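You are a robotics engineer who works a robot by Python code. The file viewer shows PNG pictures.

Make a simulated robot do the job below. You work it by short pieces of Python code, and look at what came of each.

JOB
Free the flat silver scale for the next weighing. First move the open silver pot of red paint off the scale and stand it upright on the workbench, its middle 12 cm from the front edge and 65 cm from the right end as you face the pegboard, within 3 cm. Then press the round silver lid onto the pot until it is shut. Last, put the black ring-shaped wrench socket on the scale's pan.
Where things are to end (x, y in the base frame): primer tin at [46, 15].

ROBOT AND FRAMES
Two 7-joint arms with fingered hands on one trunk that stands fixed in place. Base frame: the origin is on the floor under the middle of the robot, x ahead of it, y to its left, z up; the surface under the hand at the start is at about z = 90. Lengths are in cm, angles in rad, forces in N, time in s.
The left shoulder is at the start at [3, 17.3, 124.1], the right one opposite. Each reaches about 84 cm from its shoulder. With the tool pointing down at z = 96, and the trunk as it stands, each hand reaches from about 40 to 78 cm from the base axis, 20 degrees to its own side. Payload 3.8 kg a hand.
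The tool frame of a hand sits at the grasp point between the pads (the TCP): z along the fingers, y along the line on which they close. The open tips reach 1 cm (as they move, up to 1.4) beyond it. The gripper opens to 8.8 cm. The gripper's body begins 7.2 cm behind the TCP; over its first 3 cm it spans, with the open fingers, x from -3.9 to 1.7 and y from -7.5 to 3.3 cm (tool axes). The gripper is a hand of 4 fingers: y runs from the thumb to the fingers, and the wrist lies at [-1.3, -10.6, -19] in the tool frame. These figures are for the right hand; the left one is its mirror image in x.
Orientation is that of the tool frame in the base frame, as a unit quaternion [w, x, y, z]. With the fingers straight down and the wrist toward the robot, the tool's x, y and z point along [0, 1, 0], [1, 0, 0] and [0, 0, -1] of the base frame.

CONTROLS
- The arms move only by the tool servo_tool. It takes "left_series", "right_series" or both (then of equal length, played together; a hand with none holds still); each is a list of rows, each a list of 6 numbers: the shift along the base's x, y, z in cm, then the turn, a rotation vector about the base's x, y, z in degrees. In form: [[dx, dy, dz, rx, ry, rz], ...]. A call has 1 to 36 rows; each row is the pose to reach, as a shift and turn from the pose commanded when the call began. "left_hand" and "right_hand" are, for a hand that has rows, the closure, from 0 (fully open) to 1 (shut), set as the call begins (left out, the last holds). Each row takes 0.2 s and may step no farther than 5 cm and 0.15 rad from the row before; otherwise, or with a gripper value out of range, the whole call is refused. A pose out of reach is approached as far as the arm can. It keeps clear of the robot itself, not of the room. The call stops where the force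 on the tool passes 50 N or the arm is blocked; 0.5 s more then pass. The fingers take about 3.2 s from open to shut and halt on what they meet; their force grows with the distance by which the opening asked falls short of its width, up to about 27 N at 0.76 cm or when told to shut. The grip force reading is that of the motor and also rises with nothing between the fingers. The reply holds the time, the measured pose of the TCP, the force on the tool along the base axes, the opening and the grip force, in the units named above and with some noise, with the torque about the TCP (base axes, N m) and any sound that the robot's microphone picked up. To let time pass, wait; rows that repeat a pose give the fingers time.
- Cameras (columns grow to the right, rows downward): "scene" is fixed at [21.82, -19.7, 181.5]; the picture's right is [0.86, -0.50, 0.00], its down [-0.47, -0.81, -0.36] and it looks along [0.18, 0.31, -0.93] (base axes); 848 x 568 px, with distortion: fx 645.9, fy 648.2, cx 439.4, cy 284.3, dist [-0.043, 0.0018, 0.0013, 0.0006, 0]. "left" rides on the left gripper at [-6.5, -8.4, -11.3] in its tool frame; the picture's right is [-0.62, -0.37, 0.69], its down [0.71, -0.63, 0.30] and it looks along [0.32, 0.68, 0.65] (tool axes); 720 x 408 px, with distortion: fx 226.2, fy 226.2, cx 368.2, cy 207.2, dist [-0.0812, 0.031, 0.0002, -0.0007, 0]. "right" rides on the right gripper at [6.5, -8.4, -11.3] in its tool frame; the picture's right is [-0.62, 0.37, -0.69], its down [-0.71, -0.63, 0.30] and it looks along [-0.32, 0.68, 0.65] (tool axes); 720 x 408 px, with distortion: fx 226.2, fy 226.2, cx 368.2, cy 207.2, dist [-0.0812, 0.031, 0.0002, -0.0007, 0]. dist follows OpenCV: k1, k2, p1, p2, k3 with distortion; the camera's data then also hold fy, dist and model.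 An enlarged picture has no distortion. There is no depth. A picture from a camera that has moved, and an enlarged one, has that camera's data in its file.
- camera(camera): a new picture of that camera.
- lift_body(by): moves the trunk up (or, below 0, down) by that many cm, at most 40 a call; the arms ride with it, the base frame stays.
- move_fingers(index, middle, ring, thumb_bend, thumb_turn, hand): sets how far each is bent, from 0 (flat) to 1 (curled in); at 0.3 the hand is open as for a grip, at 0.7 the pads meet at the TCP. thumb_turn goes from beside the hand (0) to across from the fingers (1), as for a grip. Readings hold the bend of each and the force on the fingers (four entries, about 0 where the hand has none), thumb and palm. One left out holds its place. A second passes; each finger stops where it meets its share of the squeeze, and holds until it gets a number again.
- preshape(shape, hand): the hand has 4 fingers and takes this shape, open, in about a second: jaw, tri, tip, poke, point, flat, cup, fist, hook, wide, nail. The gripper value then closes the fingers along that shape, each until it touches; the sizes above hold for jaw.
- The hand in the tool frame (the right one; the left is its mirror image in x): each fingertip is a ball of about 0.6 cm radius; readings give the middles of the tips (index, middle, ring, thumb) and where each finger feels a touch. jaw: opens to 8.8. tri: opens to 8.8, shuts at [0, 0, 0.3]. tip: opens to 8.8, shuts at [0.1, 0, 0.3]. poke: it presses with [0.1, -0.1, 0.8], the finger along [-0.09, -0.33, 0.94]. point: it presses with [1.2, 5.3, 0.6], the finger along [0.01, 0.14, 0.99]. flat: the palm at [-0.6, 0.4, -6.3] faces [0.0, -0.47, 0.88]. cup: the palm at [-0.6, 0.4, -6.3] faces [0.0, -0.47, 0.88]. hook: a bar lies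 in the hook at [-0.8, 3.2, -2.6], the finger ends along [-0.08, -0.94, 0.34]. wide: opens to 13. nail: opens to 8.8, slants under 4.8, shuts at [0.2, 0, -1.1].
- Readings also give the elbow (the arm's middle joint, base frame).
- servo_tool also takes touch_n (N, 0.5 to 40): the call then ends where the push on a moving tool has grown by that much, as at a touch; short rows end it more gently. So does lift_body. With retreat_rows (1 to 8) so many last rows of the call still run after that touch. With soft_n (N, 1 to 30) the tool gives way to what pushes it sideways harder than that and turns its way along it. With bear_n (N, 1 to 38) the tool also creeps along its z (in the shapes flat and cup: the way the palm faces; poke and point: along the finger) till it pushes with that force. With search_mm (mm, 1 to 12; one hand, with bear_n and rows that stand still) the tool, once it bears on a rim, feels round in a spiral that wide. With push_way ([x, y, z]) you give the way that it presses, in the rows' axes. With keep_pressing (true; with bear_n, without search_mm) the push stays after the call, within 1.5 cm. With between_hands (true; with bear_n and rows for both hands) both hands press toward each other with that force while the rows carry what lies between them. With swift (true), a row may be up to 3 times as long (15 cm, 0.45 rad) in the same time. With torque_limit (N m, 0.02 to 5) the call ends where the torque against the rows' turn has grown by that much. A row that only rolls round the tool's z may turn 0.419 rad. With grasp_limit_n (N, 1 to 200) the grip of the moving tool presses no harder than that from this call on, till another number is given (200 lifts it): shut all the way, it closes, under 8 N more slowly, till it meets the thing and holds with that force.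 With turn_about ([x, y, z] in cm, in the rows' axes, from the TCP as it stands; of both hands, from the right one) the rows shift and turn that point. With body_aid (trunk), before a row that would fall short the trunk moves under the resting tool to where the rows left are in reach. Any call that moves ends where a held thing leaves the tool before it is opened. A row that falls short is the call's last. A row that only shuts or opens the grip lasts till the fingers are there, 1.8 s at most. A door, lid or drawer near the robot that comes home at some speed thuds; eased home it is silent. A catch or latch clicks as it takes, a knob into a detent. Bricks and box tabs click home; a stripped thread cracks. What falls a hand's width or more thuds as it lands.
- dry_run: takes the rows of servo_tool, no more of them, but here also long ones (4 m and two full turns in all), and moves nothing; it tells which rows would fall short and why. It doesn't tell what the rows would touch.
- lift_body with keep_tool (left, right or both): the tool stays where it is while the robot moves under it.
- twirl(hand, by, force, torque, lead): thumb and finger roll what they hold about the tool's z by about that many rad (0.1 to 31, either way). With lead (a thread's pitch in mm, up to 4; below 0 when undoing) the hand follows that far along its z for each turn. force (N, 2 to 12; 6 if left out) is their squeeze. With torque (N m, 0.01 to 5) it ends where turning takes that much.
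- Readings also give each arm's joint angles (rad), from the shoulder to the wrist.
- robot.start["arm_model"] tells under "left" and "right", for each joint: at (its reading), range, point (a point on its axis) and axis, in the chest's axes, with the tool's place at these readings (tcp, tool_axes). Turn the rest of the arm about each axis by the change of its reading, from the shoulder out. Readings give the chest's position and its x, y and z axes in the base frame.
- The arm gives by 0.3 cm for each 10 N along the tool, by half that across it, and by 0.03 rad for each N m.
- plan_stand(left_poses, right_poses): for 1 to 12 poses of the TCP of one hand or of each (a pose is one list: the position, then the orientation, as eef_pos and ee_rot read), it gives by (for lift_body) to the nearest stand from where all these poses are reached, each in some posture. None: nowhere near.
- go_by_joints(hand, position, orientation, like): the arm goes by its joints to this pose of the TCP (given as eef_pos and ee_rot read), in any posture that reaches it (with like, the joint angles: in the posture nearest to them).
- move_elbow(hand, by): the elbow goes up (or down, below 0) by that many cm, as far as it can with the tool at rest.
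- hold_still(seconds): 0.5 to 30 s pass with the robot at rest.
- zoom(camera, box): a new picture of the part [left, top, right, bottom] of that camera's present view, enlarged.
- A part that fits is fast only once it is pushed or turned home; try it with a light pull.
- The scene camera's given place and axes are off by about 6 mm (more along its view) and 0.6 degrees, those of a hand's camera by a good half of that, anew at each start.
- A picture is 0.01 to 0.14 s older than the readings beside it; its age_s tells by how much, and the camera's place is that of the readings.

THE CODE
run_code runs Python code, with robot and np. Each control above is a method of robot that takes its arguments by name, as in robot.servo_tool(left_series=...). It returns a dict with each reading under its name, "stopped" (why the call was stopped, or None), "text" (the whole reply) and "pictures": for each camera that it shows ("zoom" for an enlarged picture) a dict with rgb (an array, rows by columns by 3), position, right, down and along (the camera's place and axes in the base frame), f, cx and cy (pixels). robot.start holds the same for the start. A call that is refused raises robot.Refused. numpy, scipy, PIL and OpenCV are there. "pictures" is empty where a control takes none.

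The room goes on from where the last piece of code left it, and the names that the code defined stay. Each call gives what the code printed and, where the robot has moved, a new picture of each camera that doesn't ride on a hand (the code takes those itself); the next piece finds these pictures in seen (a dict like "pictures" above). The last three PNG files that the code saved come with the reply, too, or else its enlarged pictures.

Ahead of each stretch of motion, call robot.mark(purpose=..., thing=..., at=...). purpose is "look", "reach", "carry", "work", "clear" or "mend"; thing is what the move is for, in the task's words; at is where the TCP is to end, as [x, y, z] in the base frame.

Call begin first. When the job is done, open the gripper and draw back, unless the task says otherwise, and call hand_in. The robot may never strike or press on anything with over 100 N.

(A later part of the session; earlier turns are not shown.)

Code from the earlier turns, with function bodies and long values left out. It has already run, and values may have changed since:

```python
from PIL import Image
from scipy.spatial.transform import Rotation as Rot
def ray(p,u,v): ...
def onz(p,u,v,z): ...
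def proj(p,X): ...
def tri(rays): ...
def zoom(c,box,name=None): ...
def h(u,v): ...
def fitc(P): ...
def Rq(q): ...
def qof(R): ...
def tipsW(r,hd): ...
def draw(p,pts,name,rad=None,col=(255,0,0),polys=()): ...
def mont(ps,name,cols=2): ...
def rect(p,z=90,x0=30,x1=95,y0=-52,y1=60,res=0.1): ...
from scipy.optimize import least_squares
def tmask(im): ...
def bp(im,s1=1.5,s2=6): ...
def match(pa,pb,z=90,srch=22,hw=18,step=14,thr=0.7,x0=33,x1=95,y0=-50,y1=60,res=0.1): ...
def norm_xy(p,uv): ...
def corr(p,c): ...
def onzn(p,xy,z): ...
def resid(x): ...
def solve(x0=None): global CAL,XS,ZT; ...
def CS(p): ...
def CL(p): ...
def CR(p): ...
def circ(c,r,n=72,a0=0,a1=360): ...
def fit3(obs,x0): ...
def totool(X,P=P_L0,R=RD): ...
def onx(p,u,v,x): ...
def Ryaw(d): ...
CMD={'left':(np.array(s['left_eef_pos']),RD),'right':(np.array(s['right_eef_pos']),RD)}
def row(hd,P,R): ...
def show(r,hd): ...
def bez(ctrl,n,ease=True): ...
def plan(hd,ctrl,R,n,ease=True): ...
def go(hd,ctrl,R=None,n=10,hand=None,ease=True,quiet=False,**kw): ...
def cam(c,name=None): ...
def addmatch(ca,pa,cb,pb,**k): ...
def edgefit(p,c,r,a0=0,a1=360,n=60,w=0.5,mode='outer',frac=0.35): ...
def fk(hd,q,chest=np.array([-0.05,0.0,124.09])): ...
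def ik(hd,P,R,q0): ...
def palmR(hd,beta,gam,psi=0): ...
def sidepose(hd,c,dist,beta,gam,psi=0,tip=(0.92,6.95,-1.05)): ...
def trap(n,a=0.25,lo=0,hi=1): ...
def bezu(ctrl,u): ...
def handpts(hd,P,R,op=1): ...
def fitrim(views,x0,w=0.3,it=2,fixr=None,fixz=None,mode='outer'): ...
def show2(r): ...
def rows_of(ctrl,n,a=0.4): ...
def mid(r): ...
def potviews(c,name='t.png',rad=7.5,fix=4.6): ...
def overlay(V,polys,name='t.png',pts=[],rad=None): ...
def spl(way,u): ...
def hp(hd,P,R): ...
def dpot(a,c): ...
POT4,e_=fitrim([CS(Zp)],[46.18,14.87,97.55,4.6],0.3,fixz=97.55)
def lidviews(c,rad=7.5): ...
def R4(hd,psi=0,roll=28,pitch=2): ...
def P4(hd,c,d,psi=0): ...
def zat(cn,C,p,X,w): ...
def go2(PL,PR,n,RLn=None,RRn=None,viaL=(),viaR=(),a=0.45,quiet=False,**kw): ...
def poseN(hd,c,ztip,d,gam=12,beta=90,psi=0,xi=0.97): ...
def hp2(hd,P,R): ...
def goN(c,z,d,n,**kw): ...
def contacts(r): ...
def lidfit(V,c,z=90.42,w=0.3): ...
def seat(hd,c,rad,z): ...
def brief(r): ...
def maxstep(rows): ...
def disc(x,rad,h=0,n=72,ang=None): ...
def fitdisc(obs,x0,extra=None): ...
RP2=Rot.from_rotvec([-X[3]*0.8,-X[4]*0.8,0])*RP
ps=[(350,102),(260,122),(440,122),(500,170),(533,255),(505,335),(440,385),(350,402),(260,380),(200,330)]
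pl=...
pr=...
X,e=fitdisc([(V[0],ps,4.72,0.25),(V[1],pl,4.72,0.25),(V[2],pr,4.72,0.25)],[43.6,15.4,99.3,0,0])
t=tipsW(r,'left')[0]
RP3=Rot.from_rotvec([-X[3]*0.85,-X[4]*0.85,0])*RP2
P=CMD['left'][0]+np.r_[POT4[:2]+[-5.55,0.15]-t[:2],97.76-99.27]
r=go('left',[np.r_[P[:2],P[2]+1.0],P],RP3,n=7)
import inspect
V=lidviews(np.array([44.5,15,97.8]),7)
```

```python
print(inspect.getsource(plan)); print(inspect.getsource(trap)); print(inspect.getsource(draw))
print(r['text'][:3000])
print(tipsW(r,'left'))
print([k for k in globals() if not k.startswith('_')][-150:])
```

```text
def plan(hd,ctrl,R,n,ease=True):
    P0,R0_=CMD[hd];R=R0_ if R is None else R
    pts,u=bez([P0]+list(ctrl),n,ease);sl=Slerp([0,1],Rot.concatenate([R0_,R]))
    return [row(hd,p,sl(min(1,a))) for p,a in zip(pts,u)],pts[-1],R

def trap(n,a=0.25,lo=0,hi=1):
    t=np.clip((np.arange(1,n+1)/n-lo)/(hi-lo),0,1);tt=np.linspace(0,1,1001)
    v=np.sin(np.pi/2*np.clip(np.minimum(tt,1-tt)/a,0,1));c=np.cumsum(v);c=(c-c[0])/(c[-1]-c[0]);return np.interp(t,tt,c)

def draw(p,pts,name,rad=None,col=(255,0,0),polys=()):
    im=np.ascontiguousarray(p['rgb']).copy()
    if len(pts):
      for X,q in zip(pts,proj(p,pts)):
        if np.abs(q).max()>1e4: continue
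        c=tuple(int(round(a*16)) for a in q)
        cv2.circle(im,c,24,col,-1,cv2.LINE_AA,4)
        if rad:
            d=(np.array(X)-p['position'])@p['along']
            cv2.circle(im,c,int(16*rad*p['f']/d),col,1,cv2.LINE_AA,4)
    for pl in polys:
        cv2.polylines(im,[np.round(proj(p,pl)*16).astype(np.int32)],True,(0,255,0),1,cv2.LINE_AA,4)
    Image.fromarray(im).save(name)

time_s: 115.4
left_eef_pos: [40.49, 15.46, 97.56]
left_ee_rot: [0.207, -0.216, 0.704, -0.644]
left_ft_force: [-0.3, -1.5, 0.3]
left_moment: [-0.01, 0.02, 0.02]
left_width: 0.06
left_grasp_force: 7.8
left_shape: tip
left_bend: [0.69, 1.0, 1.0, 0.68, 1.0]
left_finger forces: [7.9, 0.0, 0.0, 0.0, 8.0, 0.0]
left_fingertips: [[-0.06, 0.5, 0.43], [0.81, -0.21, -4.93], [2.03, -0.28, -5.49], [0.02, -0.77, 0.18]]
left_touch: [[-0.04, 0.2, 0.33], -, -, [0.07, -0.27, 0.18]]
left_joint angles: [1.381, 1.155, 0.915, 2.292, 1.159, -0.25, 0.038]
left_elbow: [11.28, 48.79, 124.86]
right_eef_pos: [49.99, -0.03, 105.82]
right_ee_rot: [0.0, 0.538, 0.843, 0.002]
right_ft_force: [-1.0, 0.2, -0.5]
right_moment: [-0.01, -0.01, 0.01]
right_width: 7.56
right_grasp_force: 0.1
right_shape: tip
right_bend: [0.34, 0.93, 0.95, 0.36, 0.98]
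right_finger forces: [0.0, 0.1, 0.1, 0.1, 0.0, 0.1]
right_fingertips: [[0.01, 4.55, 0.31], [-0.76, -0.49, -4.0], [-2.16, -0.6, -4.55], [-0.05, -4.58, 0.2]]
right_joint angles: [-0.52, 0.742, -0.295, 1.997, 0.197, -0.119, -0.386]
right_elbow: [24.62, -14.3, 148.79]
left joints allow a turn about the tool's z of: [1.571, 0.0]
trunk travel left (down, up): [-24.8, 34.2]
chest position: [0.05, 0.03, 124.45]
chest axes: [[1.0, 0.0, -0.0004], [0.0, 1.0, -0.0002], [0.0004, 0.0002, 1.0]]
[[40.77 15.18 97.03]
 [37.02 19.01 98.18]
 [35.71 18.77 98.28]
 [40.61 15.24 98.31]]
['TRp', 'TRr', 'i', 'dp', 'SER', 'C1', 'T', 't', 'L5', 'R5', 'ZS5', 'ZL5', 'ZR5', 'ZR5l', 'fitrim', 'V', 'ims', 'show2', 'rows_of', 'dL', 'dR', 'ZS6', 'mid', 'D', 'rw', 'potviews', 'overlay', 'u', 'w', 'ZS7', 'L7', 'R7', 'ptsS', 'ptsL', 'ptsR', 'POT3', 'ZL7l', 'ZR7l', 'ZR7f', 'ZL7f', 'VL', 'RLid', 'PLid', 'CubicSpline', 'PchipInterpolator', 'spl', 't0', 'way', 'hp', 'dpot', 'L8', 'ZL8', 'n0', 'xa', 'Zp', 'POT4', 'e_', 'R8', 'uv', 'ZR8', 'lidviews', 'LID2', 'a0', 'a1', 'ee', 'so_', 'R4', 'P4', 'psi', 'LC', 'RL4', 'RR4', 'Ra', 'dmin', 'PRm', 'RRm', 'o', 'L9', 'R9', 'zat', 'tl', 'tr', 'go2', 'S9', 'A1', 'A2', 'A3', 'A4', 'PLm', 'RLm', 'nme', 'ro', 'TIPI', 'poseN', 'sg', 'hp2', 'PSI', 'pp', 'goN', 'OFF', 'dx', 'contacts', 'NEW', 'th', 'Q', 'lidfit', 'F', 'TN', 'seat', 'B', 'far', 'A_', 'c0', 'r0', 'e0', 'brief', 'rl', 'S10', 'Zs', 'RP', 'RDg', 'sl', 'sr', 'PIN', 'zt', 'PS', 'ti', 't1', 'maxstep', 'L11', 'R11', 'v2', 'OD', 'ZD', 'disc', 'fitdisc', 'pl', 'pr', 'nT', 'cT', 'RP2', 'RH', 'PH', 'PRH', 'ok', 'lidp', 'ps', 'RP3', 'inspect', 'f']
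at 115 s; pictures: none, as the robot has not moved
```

```python
P0,R0=CMD['left']
LCn=np.array([43.65,15.05]);u_=(POT4[:2]-LCn)/np.linalg.norm(POT4[:2]-LCn)
offI=R0.apply([-0.06,1.48,0.6]);offT=R0.apply([0,-1.55,0.5])
PE=np.r_[LCn-6.05*u_,97.9]-offI+[-0.1,0,0.12]
Pa=P0+[0,0,0.15]
pts,uu=bez([Pa,np.r_[PE[:2]+[0.3,0],Pa[2]],np.r_[PE[:2]-[0.25,0],Pa[2]],PE],8,True)
path=[P0+[0,0,0.06],P0+[0,0,0.12],Pa]+list(pts)
for p in path:
    ti=p+offI+[0.1,0,-0.12];rr=np.linalg.norm(ti[:2]-LCn)
    d=np.hypot(max(0,rr-4.86),max(0,abs(ti[2]-97.8)-0.25))-0.6
    print(p,ti,round(d,2))
robot.mark(purpose='reach',thing='round silver lid',at=[float(a) for a in PE])
r=robot.servo_tool(left_series=[row('left',p,R0) for p in path],left_hand=0.8)
CMD['left']=(PE,R0) if not r['stopped'] else (np.array(r['left_eef_pos']),R0)
show(r,'left');print(tipsW(r,'left'))
V=lidviews(np.array([44.,15,97.8]),7.5)
overlay(V,[])
```

```text
[40.36 15.45 97.75] [40.8  15.12 96.1 ] 0.85
[40.36 15.45 97.81] [40.8  15.12 96.16] 0.79
[40.36 15.45 97.84] [40.8  15.12 96.19] 0.76
[40.19 15.47 97.84] [40.63 15.14 96.19] 0.76
[39.71 15.55 97.84] [40.15 15.22 96.19] 0.76
[38.99 15.66 97.85] [39.43 15.33 96.2 ] 0.75
[38.14 15.78 97.91] [38.58 15.44 96.27] 0.7
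[37.36 15.87 98.22] [37.8  15.54 96.57] 0.81
[37.13 15.9  98.89] [37.57 15.57 97.24] 0.68
[37.16 15.9  99.38] [37.6  15.57 97.73] 0.61
[37.18 15.9  99.55] [37.62 15.57 97.9 ] 0.59
t 118.6 stopped None
  eef_pos [37.14, 15.92, 99.5]
  ee_rot [0.208, -0.217, 0.704, -0.643]
  ft_force [-0.6, 0.2, -0.3]
  moment [0.02, -0.01, 0.0]
  width 1.99
  grasp_force 0.1
  bend [0.61, 0.93, 0.95, 0.61, 1.0]
  finger forces [0.0, 0.1, 0.1, 0.0, 0.1, 0.1]
  fingertips [[0.07, 1.51, 0.37], [0.7, -0.29, -4.07], [2.09, -0.48, -4.76], [-0.1, -1.58, 0.26]]
  elbow [8.34, 49.23, 126.67]
 * left joints allow a turn about the tool's z of [1.571, 0.0]
[[ 37.24  15.7   97.96]
 [ 34.25  18.82 100.13]
 [ 32.72  18.57 100.36]
 [ 37.43  15.64 101.05]]
at 119 s; pictures: scene, t.png
```

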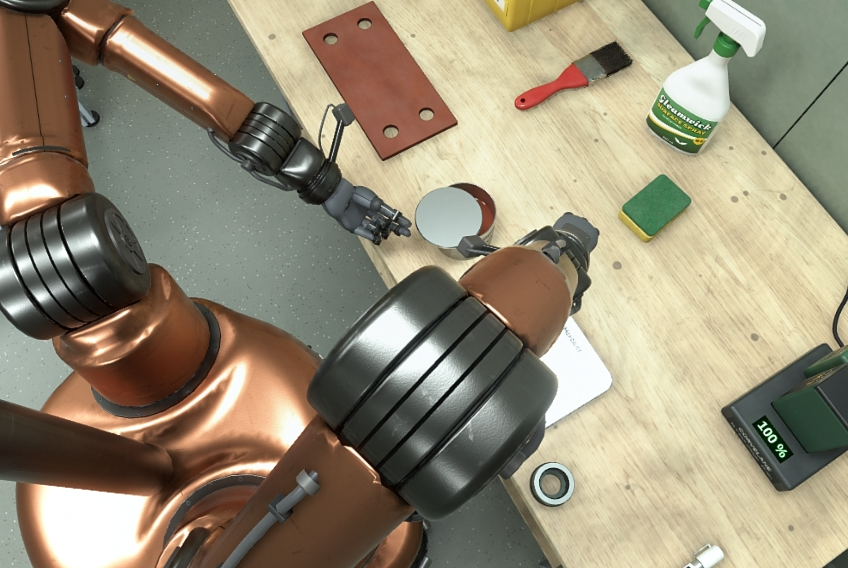

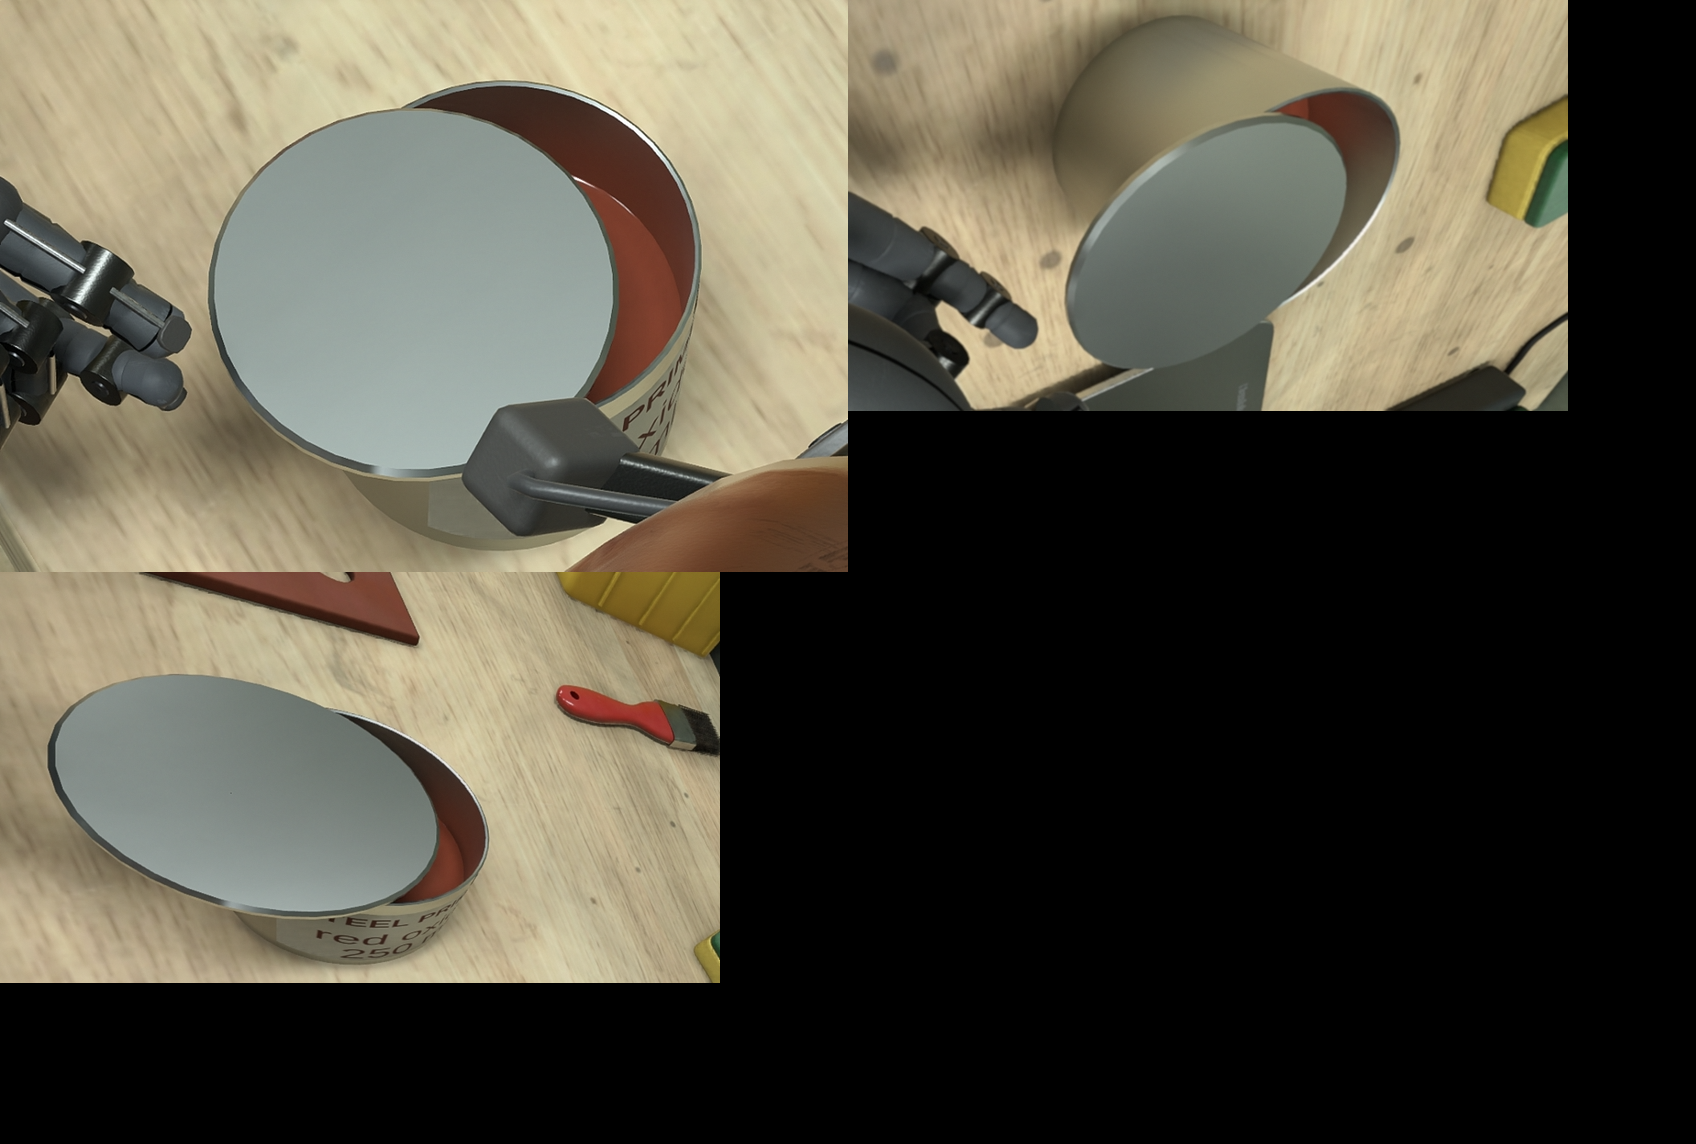

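```python
def cfit(v,c,z,rad,a0=0,a1=360,w=0.25,mode='max',fix=False,n=90):
    c=np.array(c[:2],float);R_=rad
    for k in range(2):
        ee=edgefit(v,[*c,z],R_,a0,a1,n,w if k==0 else min(w,0.15),mode);A=onzn(v,norm_xy(v,ee),z)
        so=least_squares(lambda y:np.r_[np.linalg.norm(A[:,:2]-y[:2],axis=1)-(rad if fix else y[2]),(y[2]-rad)*1e-3],[*c,rad],loss='cauchy',f_scale=0.03)
        c=so.x[:2];R_=so.x[2]
    return np.r_[so.x,np.median(np.abs(so.fun))]
np.set_printoptions(precision=3,suppress=True)
for v,nm in zip(V,'SLR'):
    print(nm,'lid top',cfit(v,[43.65,15.05],98.05,4.72,mode='inner',w=0.35))
    print(nm,'rim',cfit(v,POT4,97.55,4.62,-75,70,mode='outer',fix=True),cfit(v,POT4,97.55,4.62,-75,70,mode='outer'))
LT=cfit(V[0],[43.65,15.05],98.05,4.72,mode='inner',w=0.35)
overlay(V,[circ([*LT[:2],98.05],4.72),circ(POT4,4.62)],pts=list(tipsW(r,'left')),rad=0.6)
```

```text
S lid top [43.608 14.952  4.703  0.005]
S rim [46.164 14.86   4.62   0.005] [46.176 14.86   4.61   0.004]
L lid top [43.782 14.797  4.758  0.008]
L rim [46.279 14.847  4.62   0.019] [46.285 14.845  4.615  0.019]
R lid top [43.573 15.148  4.744  0.007]
R rim [46.071 14.891  4.62   0.028] [45.838 14.809  4.836  0.025]
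at 119 s; pictures: t.png
```

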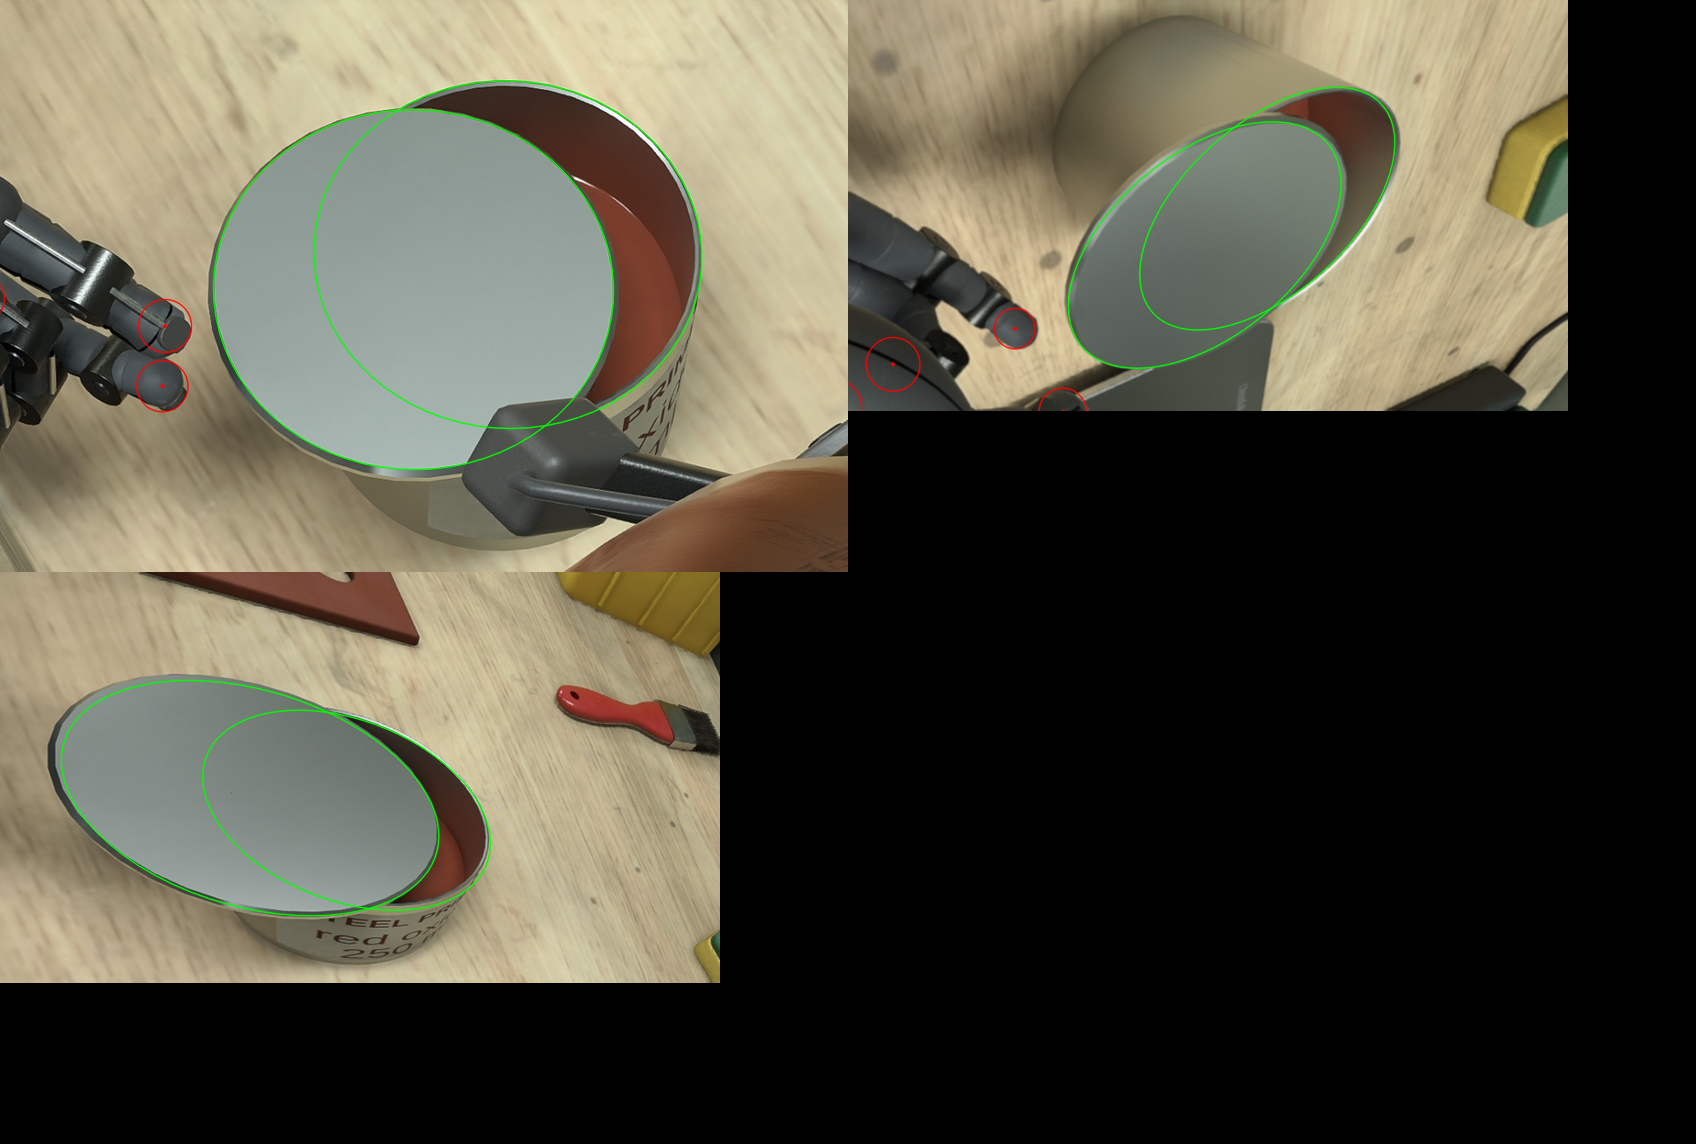

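```python
PC=np.array([46.17,14.86]);LCn=cfit(V[0],[43.6,14.95],98.13,4.70,mode='inner',w=0.3)[:2]
u_=(PC-LCn)/np.linalg.norm(PC-LCn)
P0,R0=CMD['left'];ball=np.array([37.19,15.77,97.96]);OFFB=ball-P0
A_=np.r_[LCn-5.62*u_,97.88]-OFFB;B_=np.r_[PC-(5.46+0.55)*u_,97.88]-OFFB
U3=np.r_[u_,0]
c1=[P0+(A_-P0)*[0.08,0.2,0.2],P0+(A_-P0)*[0.25,0.6,0.6],P0+(A_-P0)*[0.58,0.93,0.9],A_]
L_=np.linalg.norm(B_-A_);ss=np.cumsum([1,1,1,1,1,1,0.9,0.6,0.3]);ss=ss/ss[-1]
path=c1+[A_+U3*L_*a for a in ss]
print(LCn,u_);print(np.array(path)+OFFB)
robot.mark(purpose='work',thing='round silver lid',at=[float(a) for a in B_])
r=robot.servo_tool(left_series=[row('left',p,R0) for p in path])
CMD['left']=(B_,R0) if not r['stopped'] else (np.array(r['left_eef_pos']),R0)
show(r,'left');print(tipsW(r,'left'))
V=lidviews(np.array([45.3,15,97.8]),7.0)
LT=cfit(V[0],PC-0.55*u_,98.13,4.70,mode='inner',w=0.45);print(LT)
overlay(V,[circ([*LT[:2],98.13],4.70),circ([*PC,97.55],4.61)],pts=list(tipsW(r,'left')),rad=0.6)
```

```text
[43.586 14.918] [ 1.    -0.023]
[[37.252 15.625 97.944]
 [37.384 15.335 97.912]
 [37.641 15.096 97.888]
 [37.968 15.046 97.88 ]
 [38.249 15.039 97.88 ]
 [38.53  15.033 97.88 ]
 [38.812 15.027 97.88 ]
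 [39.093 15.02  97.88 ]
 [39.374 15.014 97.88 ]
 [39.655 15.007 97.88 ]
 [39.908 15.002 97.88 ]
 [40.077 14.998 97.88 ]
 [40.162 14.996 97.88 ]]
t 121.5 stopped None
  eef_pos [40.08, 15.03, 99.35]
  ee_rot [0.208, -0.216, 0.704, -0.644]
  ft_force [-1.4, -0.4, 0.3]
  moment [-0.02, -0.03, 0.0]
  width 1.99
  grasp_force 0.1
  bend [0.61, 0.93, 0.95, 0.61, 1.0]
  finger forces [0.1, 0.1, 0.1, 0.1, 0.0, 0.0]
  fingertips [[0.07, 1.51, 0.37], [0.7, -0.29, -4.07], [2.09, -0.48, -4.76], [-0.1, -1.58, 0.26]]
  elbow [11.35, 48.56, 125.94]
 * left joints allow a turn about the tool's z of [1.571, 0.0]
[[ 40.179  14.805  97.813]
 [ 37.193  17.931  99.972]
 [ 35.666  17.685 100.199]
 [ 40.368  14.752 100.904]]
[45.566 14.902  4.701  0.009]
at 122 s; pictures: scene, t.png
```

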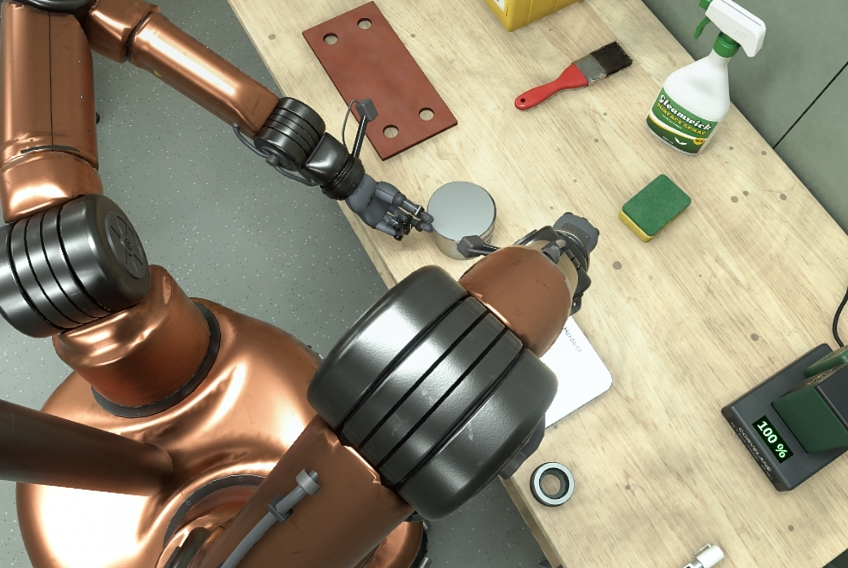

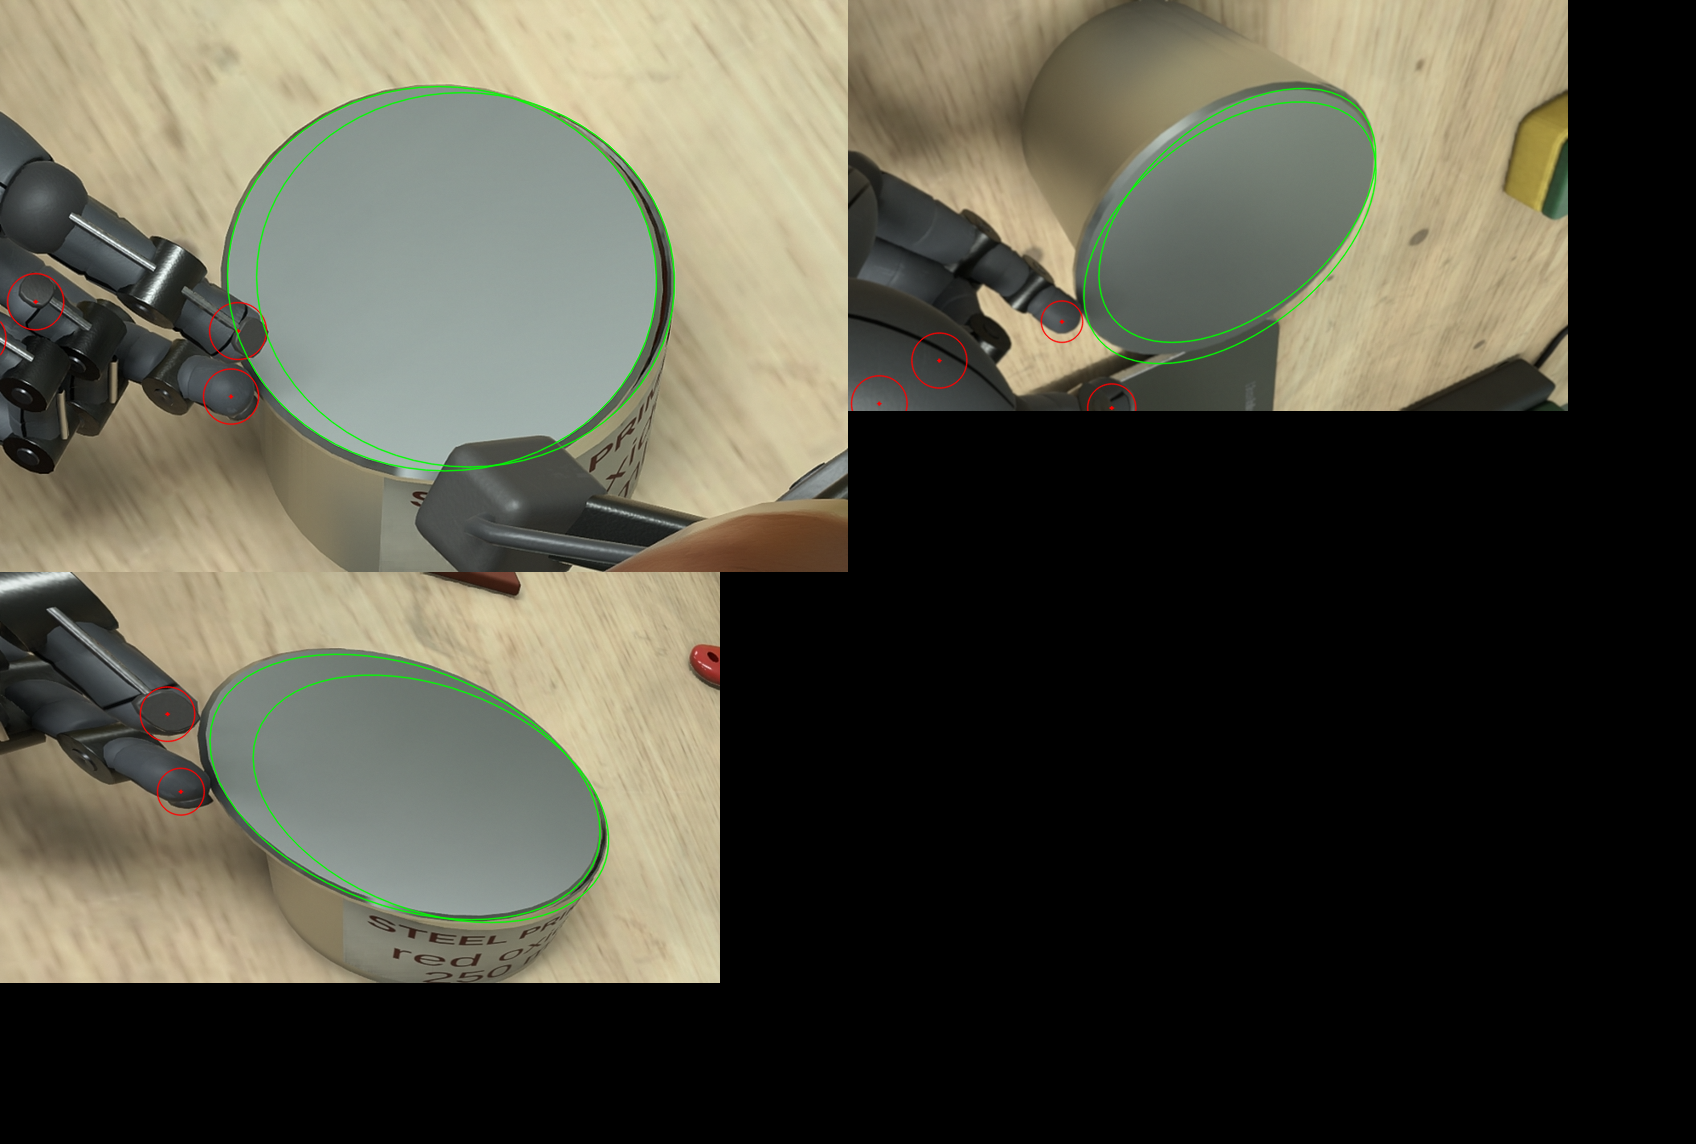

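```python
P0,R0=CMD['left'];B_=P0+[0.60,0.0,0.04]
robot.mark(purpose='work',thing='round silver lid',at=[float(a) for a in B_])
r=go('left',[B_],n=5)
print(tipsW(r,'left'))
V=lidviews(np.array([46.1,14.9,96.5]),7.0)
LT=cfit(V[0],PC,98.13,4.70,mode='inner',w=0.35);print(LT)
print(cfit(V[1],PC,98.13,4.70,mode='inner',w=0.35),cfit(V[2],PC,98.13,4.70,mode='inner',w=0.35))
overlay(V,[])
```

```text
t 122.6 stopped None
  eef_pos [40.72, 15.08, 99.53]
  ee_rot [0.208, -0.215, 0.705, -0.643]
  ft_force [-0.2, 0.4, -0.1]
  moment [0.0, -0.02, 0.03]
  width 1.99
  grasp_force 0.1
  bend [0.61, 0.93, 0.95, 0.61, 1.0]
  finger forces [0.0, 0.0, 0.1, 0.0, 0.0, 0.0]
  fingertips [[0.07, 1.51, 0.37], [0.7, -0.29, -4.07], [2.09, -0.48, -4.76], [-0.1, -1.58, 0.26]]
  elbow [11.54, 48.67, 126.23]
 * left joints allow a turn about the tool's z of [1.745, 0.0]
[[ 40.82   14.859  97.993]
 [ 37.837  17.983 100.159]
 [ 36.309  17.739 100.385]
 [ 41.007  14.797 101.083]]
[46.157 14.896  4.704  0.009]
[46.031 15.166  4.63   0.008] [46.173 15.068  4.722  0.008]
at 123 s; pictures: scene, t.png
```

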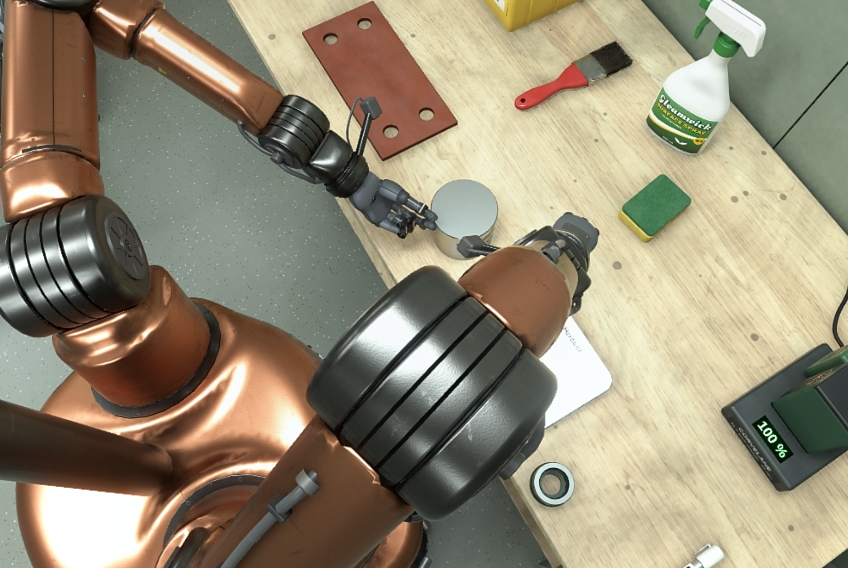

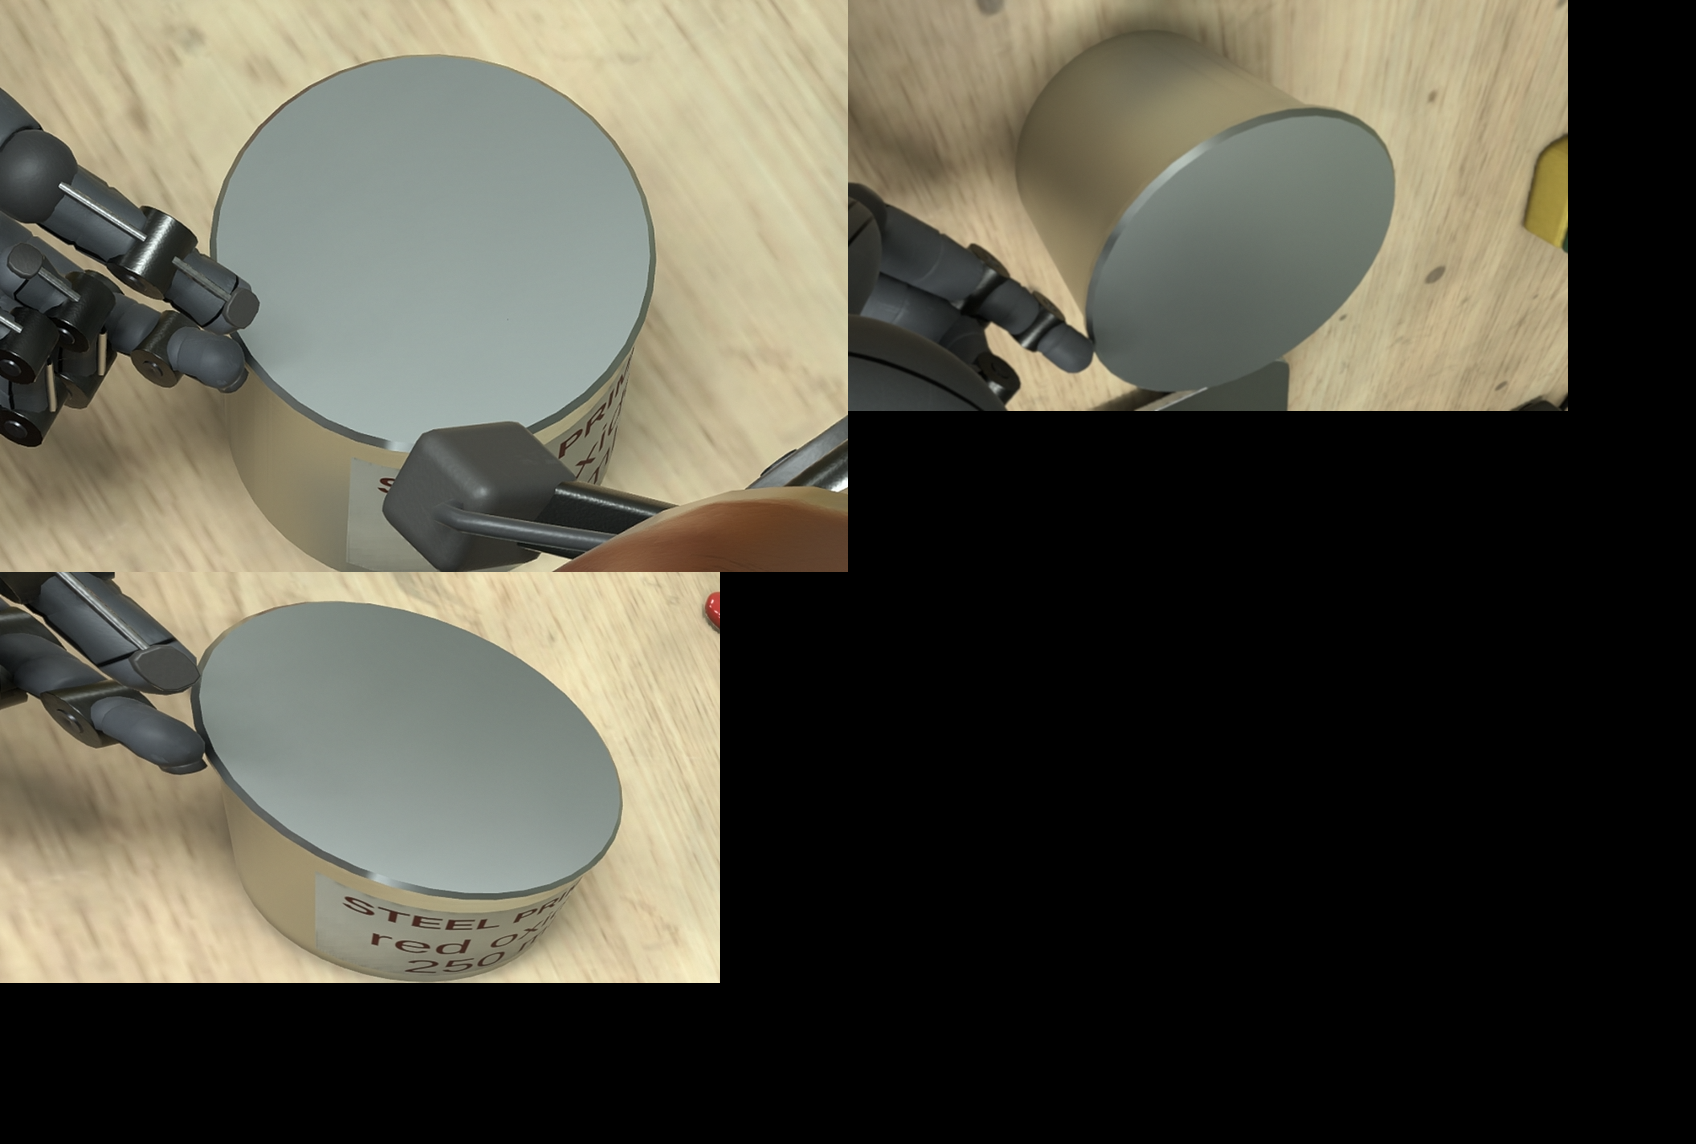

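```python
BOXL=[410,165,530,275]
REFS=[CS(zoom('scene',BOXL)) for k in range(3)]
LREF=np.mean([cfit(v,PC,98.13,4.70,mode='inner',w=0.3) for v in REFS],0);print(LREF)
robot.mark(purpose='reach',thing='round silver lid',at=[46.2,14.9,99.0])
r=robot.preshape(shape='fist',hand='right');show(r,'right')
pl=CL(cam('left','l.png'));pr=CR(cam('right','r.png'))
zl=zat('left',CL,cam('left'),[50,0,110],70);Image.fromarray(zl['rgb']).resize((1440,int(1440*zl['rgb'].shape[0]/zl['rgb'].shape[1]))).save('t.png')
```

```text
[46.161 14.905  4.705  0.012]
t 124.2 stopped None
  eef_pos [49.98, -0.06, 105.86]
  ee_rot [0.0, 0.538, 0.843, 0.003]
  ft_force [0.4, 0.3, 0.5]
  moment [0.0, 0.04, -0.02]
  width 0.0
  grasp_force 0.1
  bend [0.99, 0.96, 0.96, 0.87, 0.63]
  finger forces [0.0, 0.1, 0.0, 0.0, 0.0, 0.0]
  fingertips [[0.55, -0.31, -4.68], [-0.81, -0.72, -4.27], [-2.15, -0.87, -4.84], [1.82, 1.69, -1.68]]
  elbow [24.62, -14.3, 148.79]
at 124 s; pictures: scene, l.png, r.png, t.png
```

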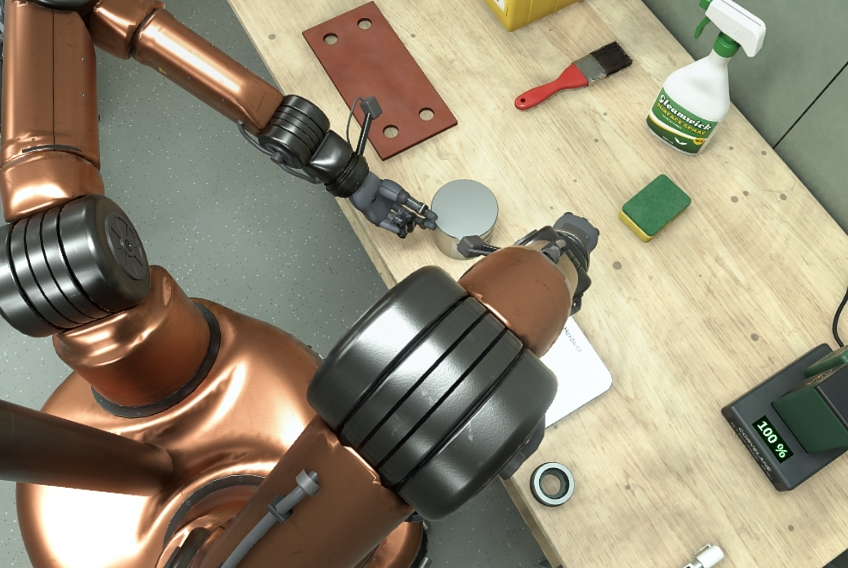

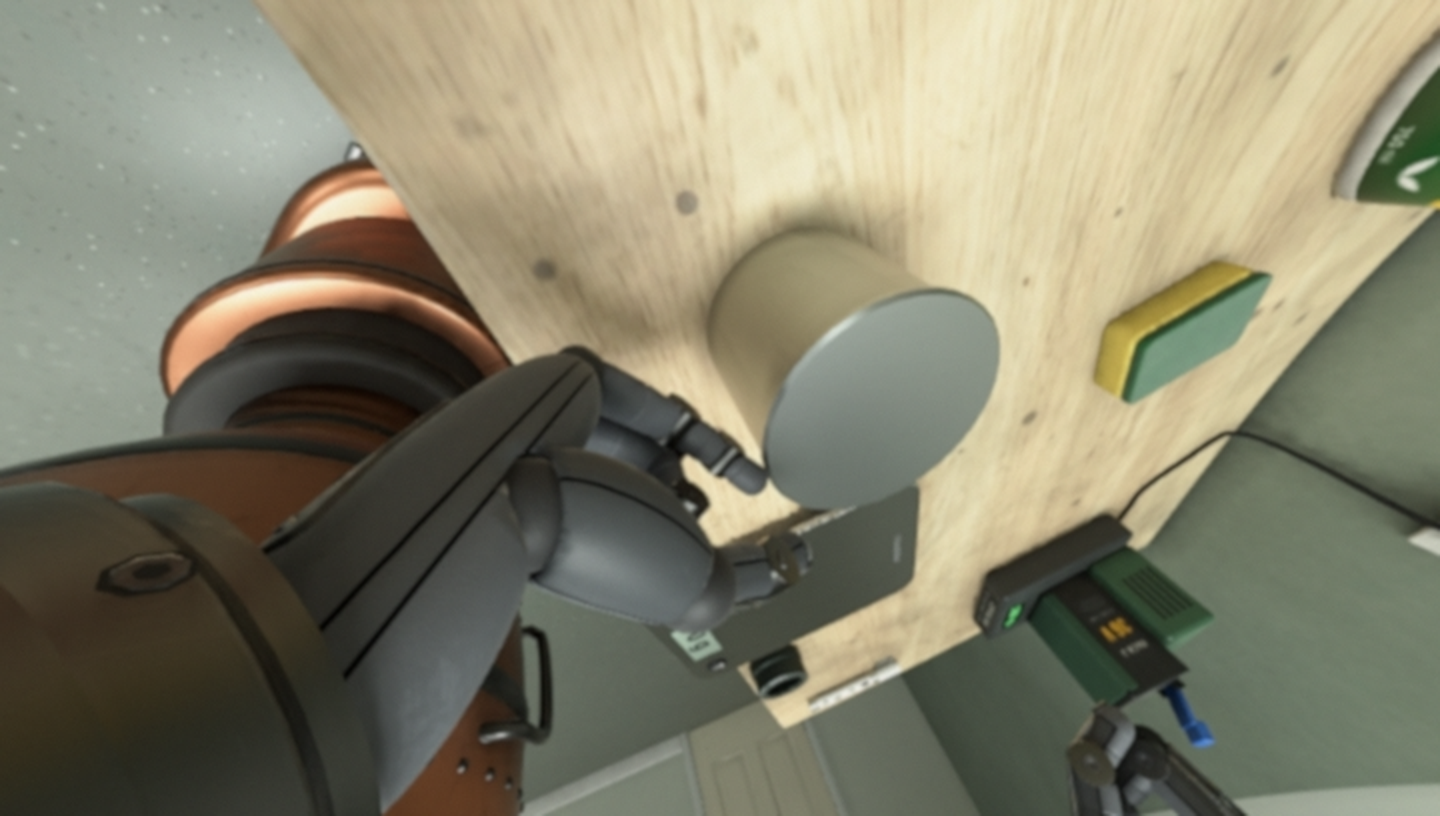

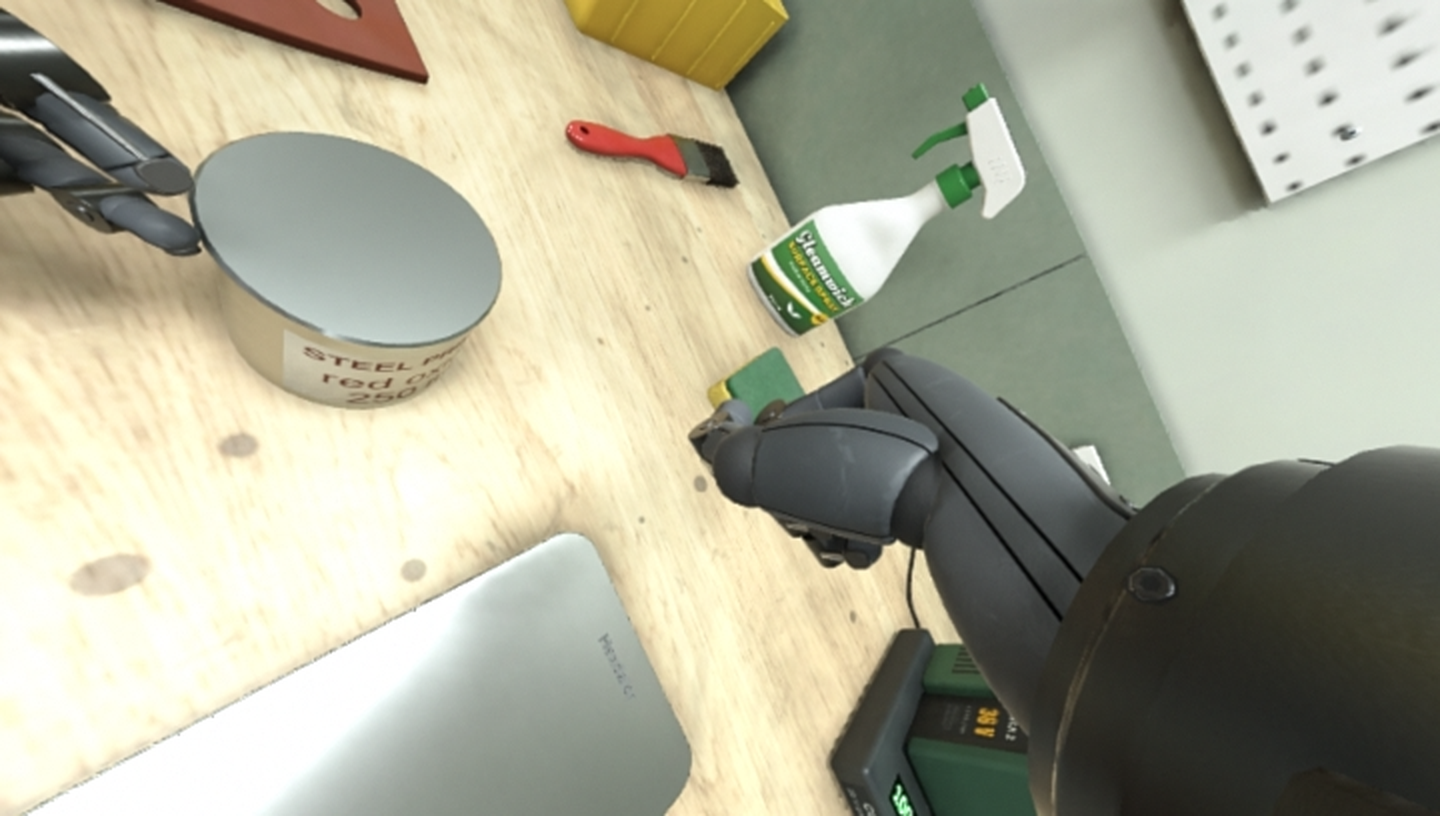

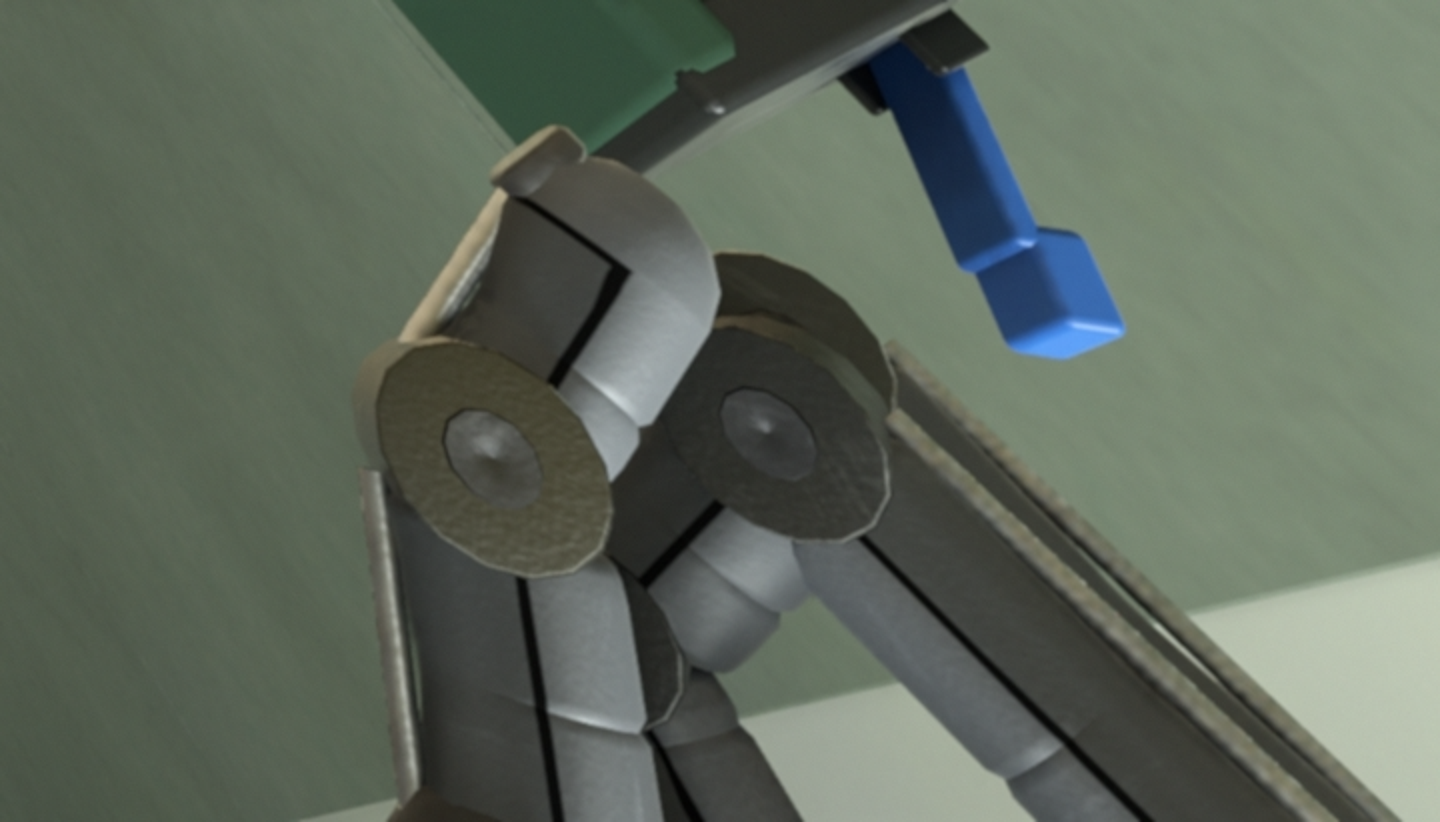

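```python
Pm=np.array(r['right_eef_pos']);Rm=Rq(r['right_ee_rot'])
sc=zl['rgb'].shape[1]/1440
def ontoolx(v,uv,x):
    o,d=ray(v,uv[0],uv[1]);o=Rm.inv().apply(o-Pm);d=Rm.inv().apply(d);return o+d*(x-o[0])/d[0]
for nm,uv,x in(('thumb tip',(610,250),1.82),('thumb IP',(492,457),2.4),('index PIP',(767,432),1.25),('middle PIP',(775,362),-0.2),('index PIP edge',(767,322),1.25)):
    print(nm,ontoolx(zl,np.array(uv)*sc,x))
print(proj(zl,tipsW(r,'right'))/sc)
print(Rm.inv().apply(zl['position']-Pm))
```

```text
thumb tip [ 1.82   1.714 -1.625]
thumb IP [ 2.4    0.037 -2.307]
index PIP [ 1.25   1.712 -2.854]
middle PIP [-0.2    2.092 -2.576]
index PIP edge [ 1.25   2.257 -2.352]
[[762.114 848.424]
 [661.792 776.111]
 [716.762 851.909]
 [614.224 259.73 ]]
[28.935  2.299 -2.147]
at 124 s; pictures: none, as the robot has not moved
```

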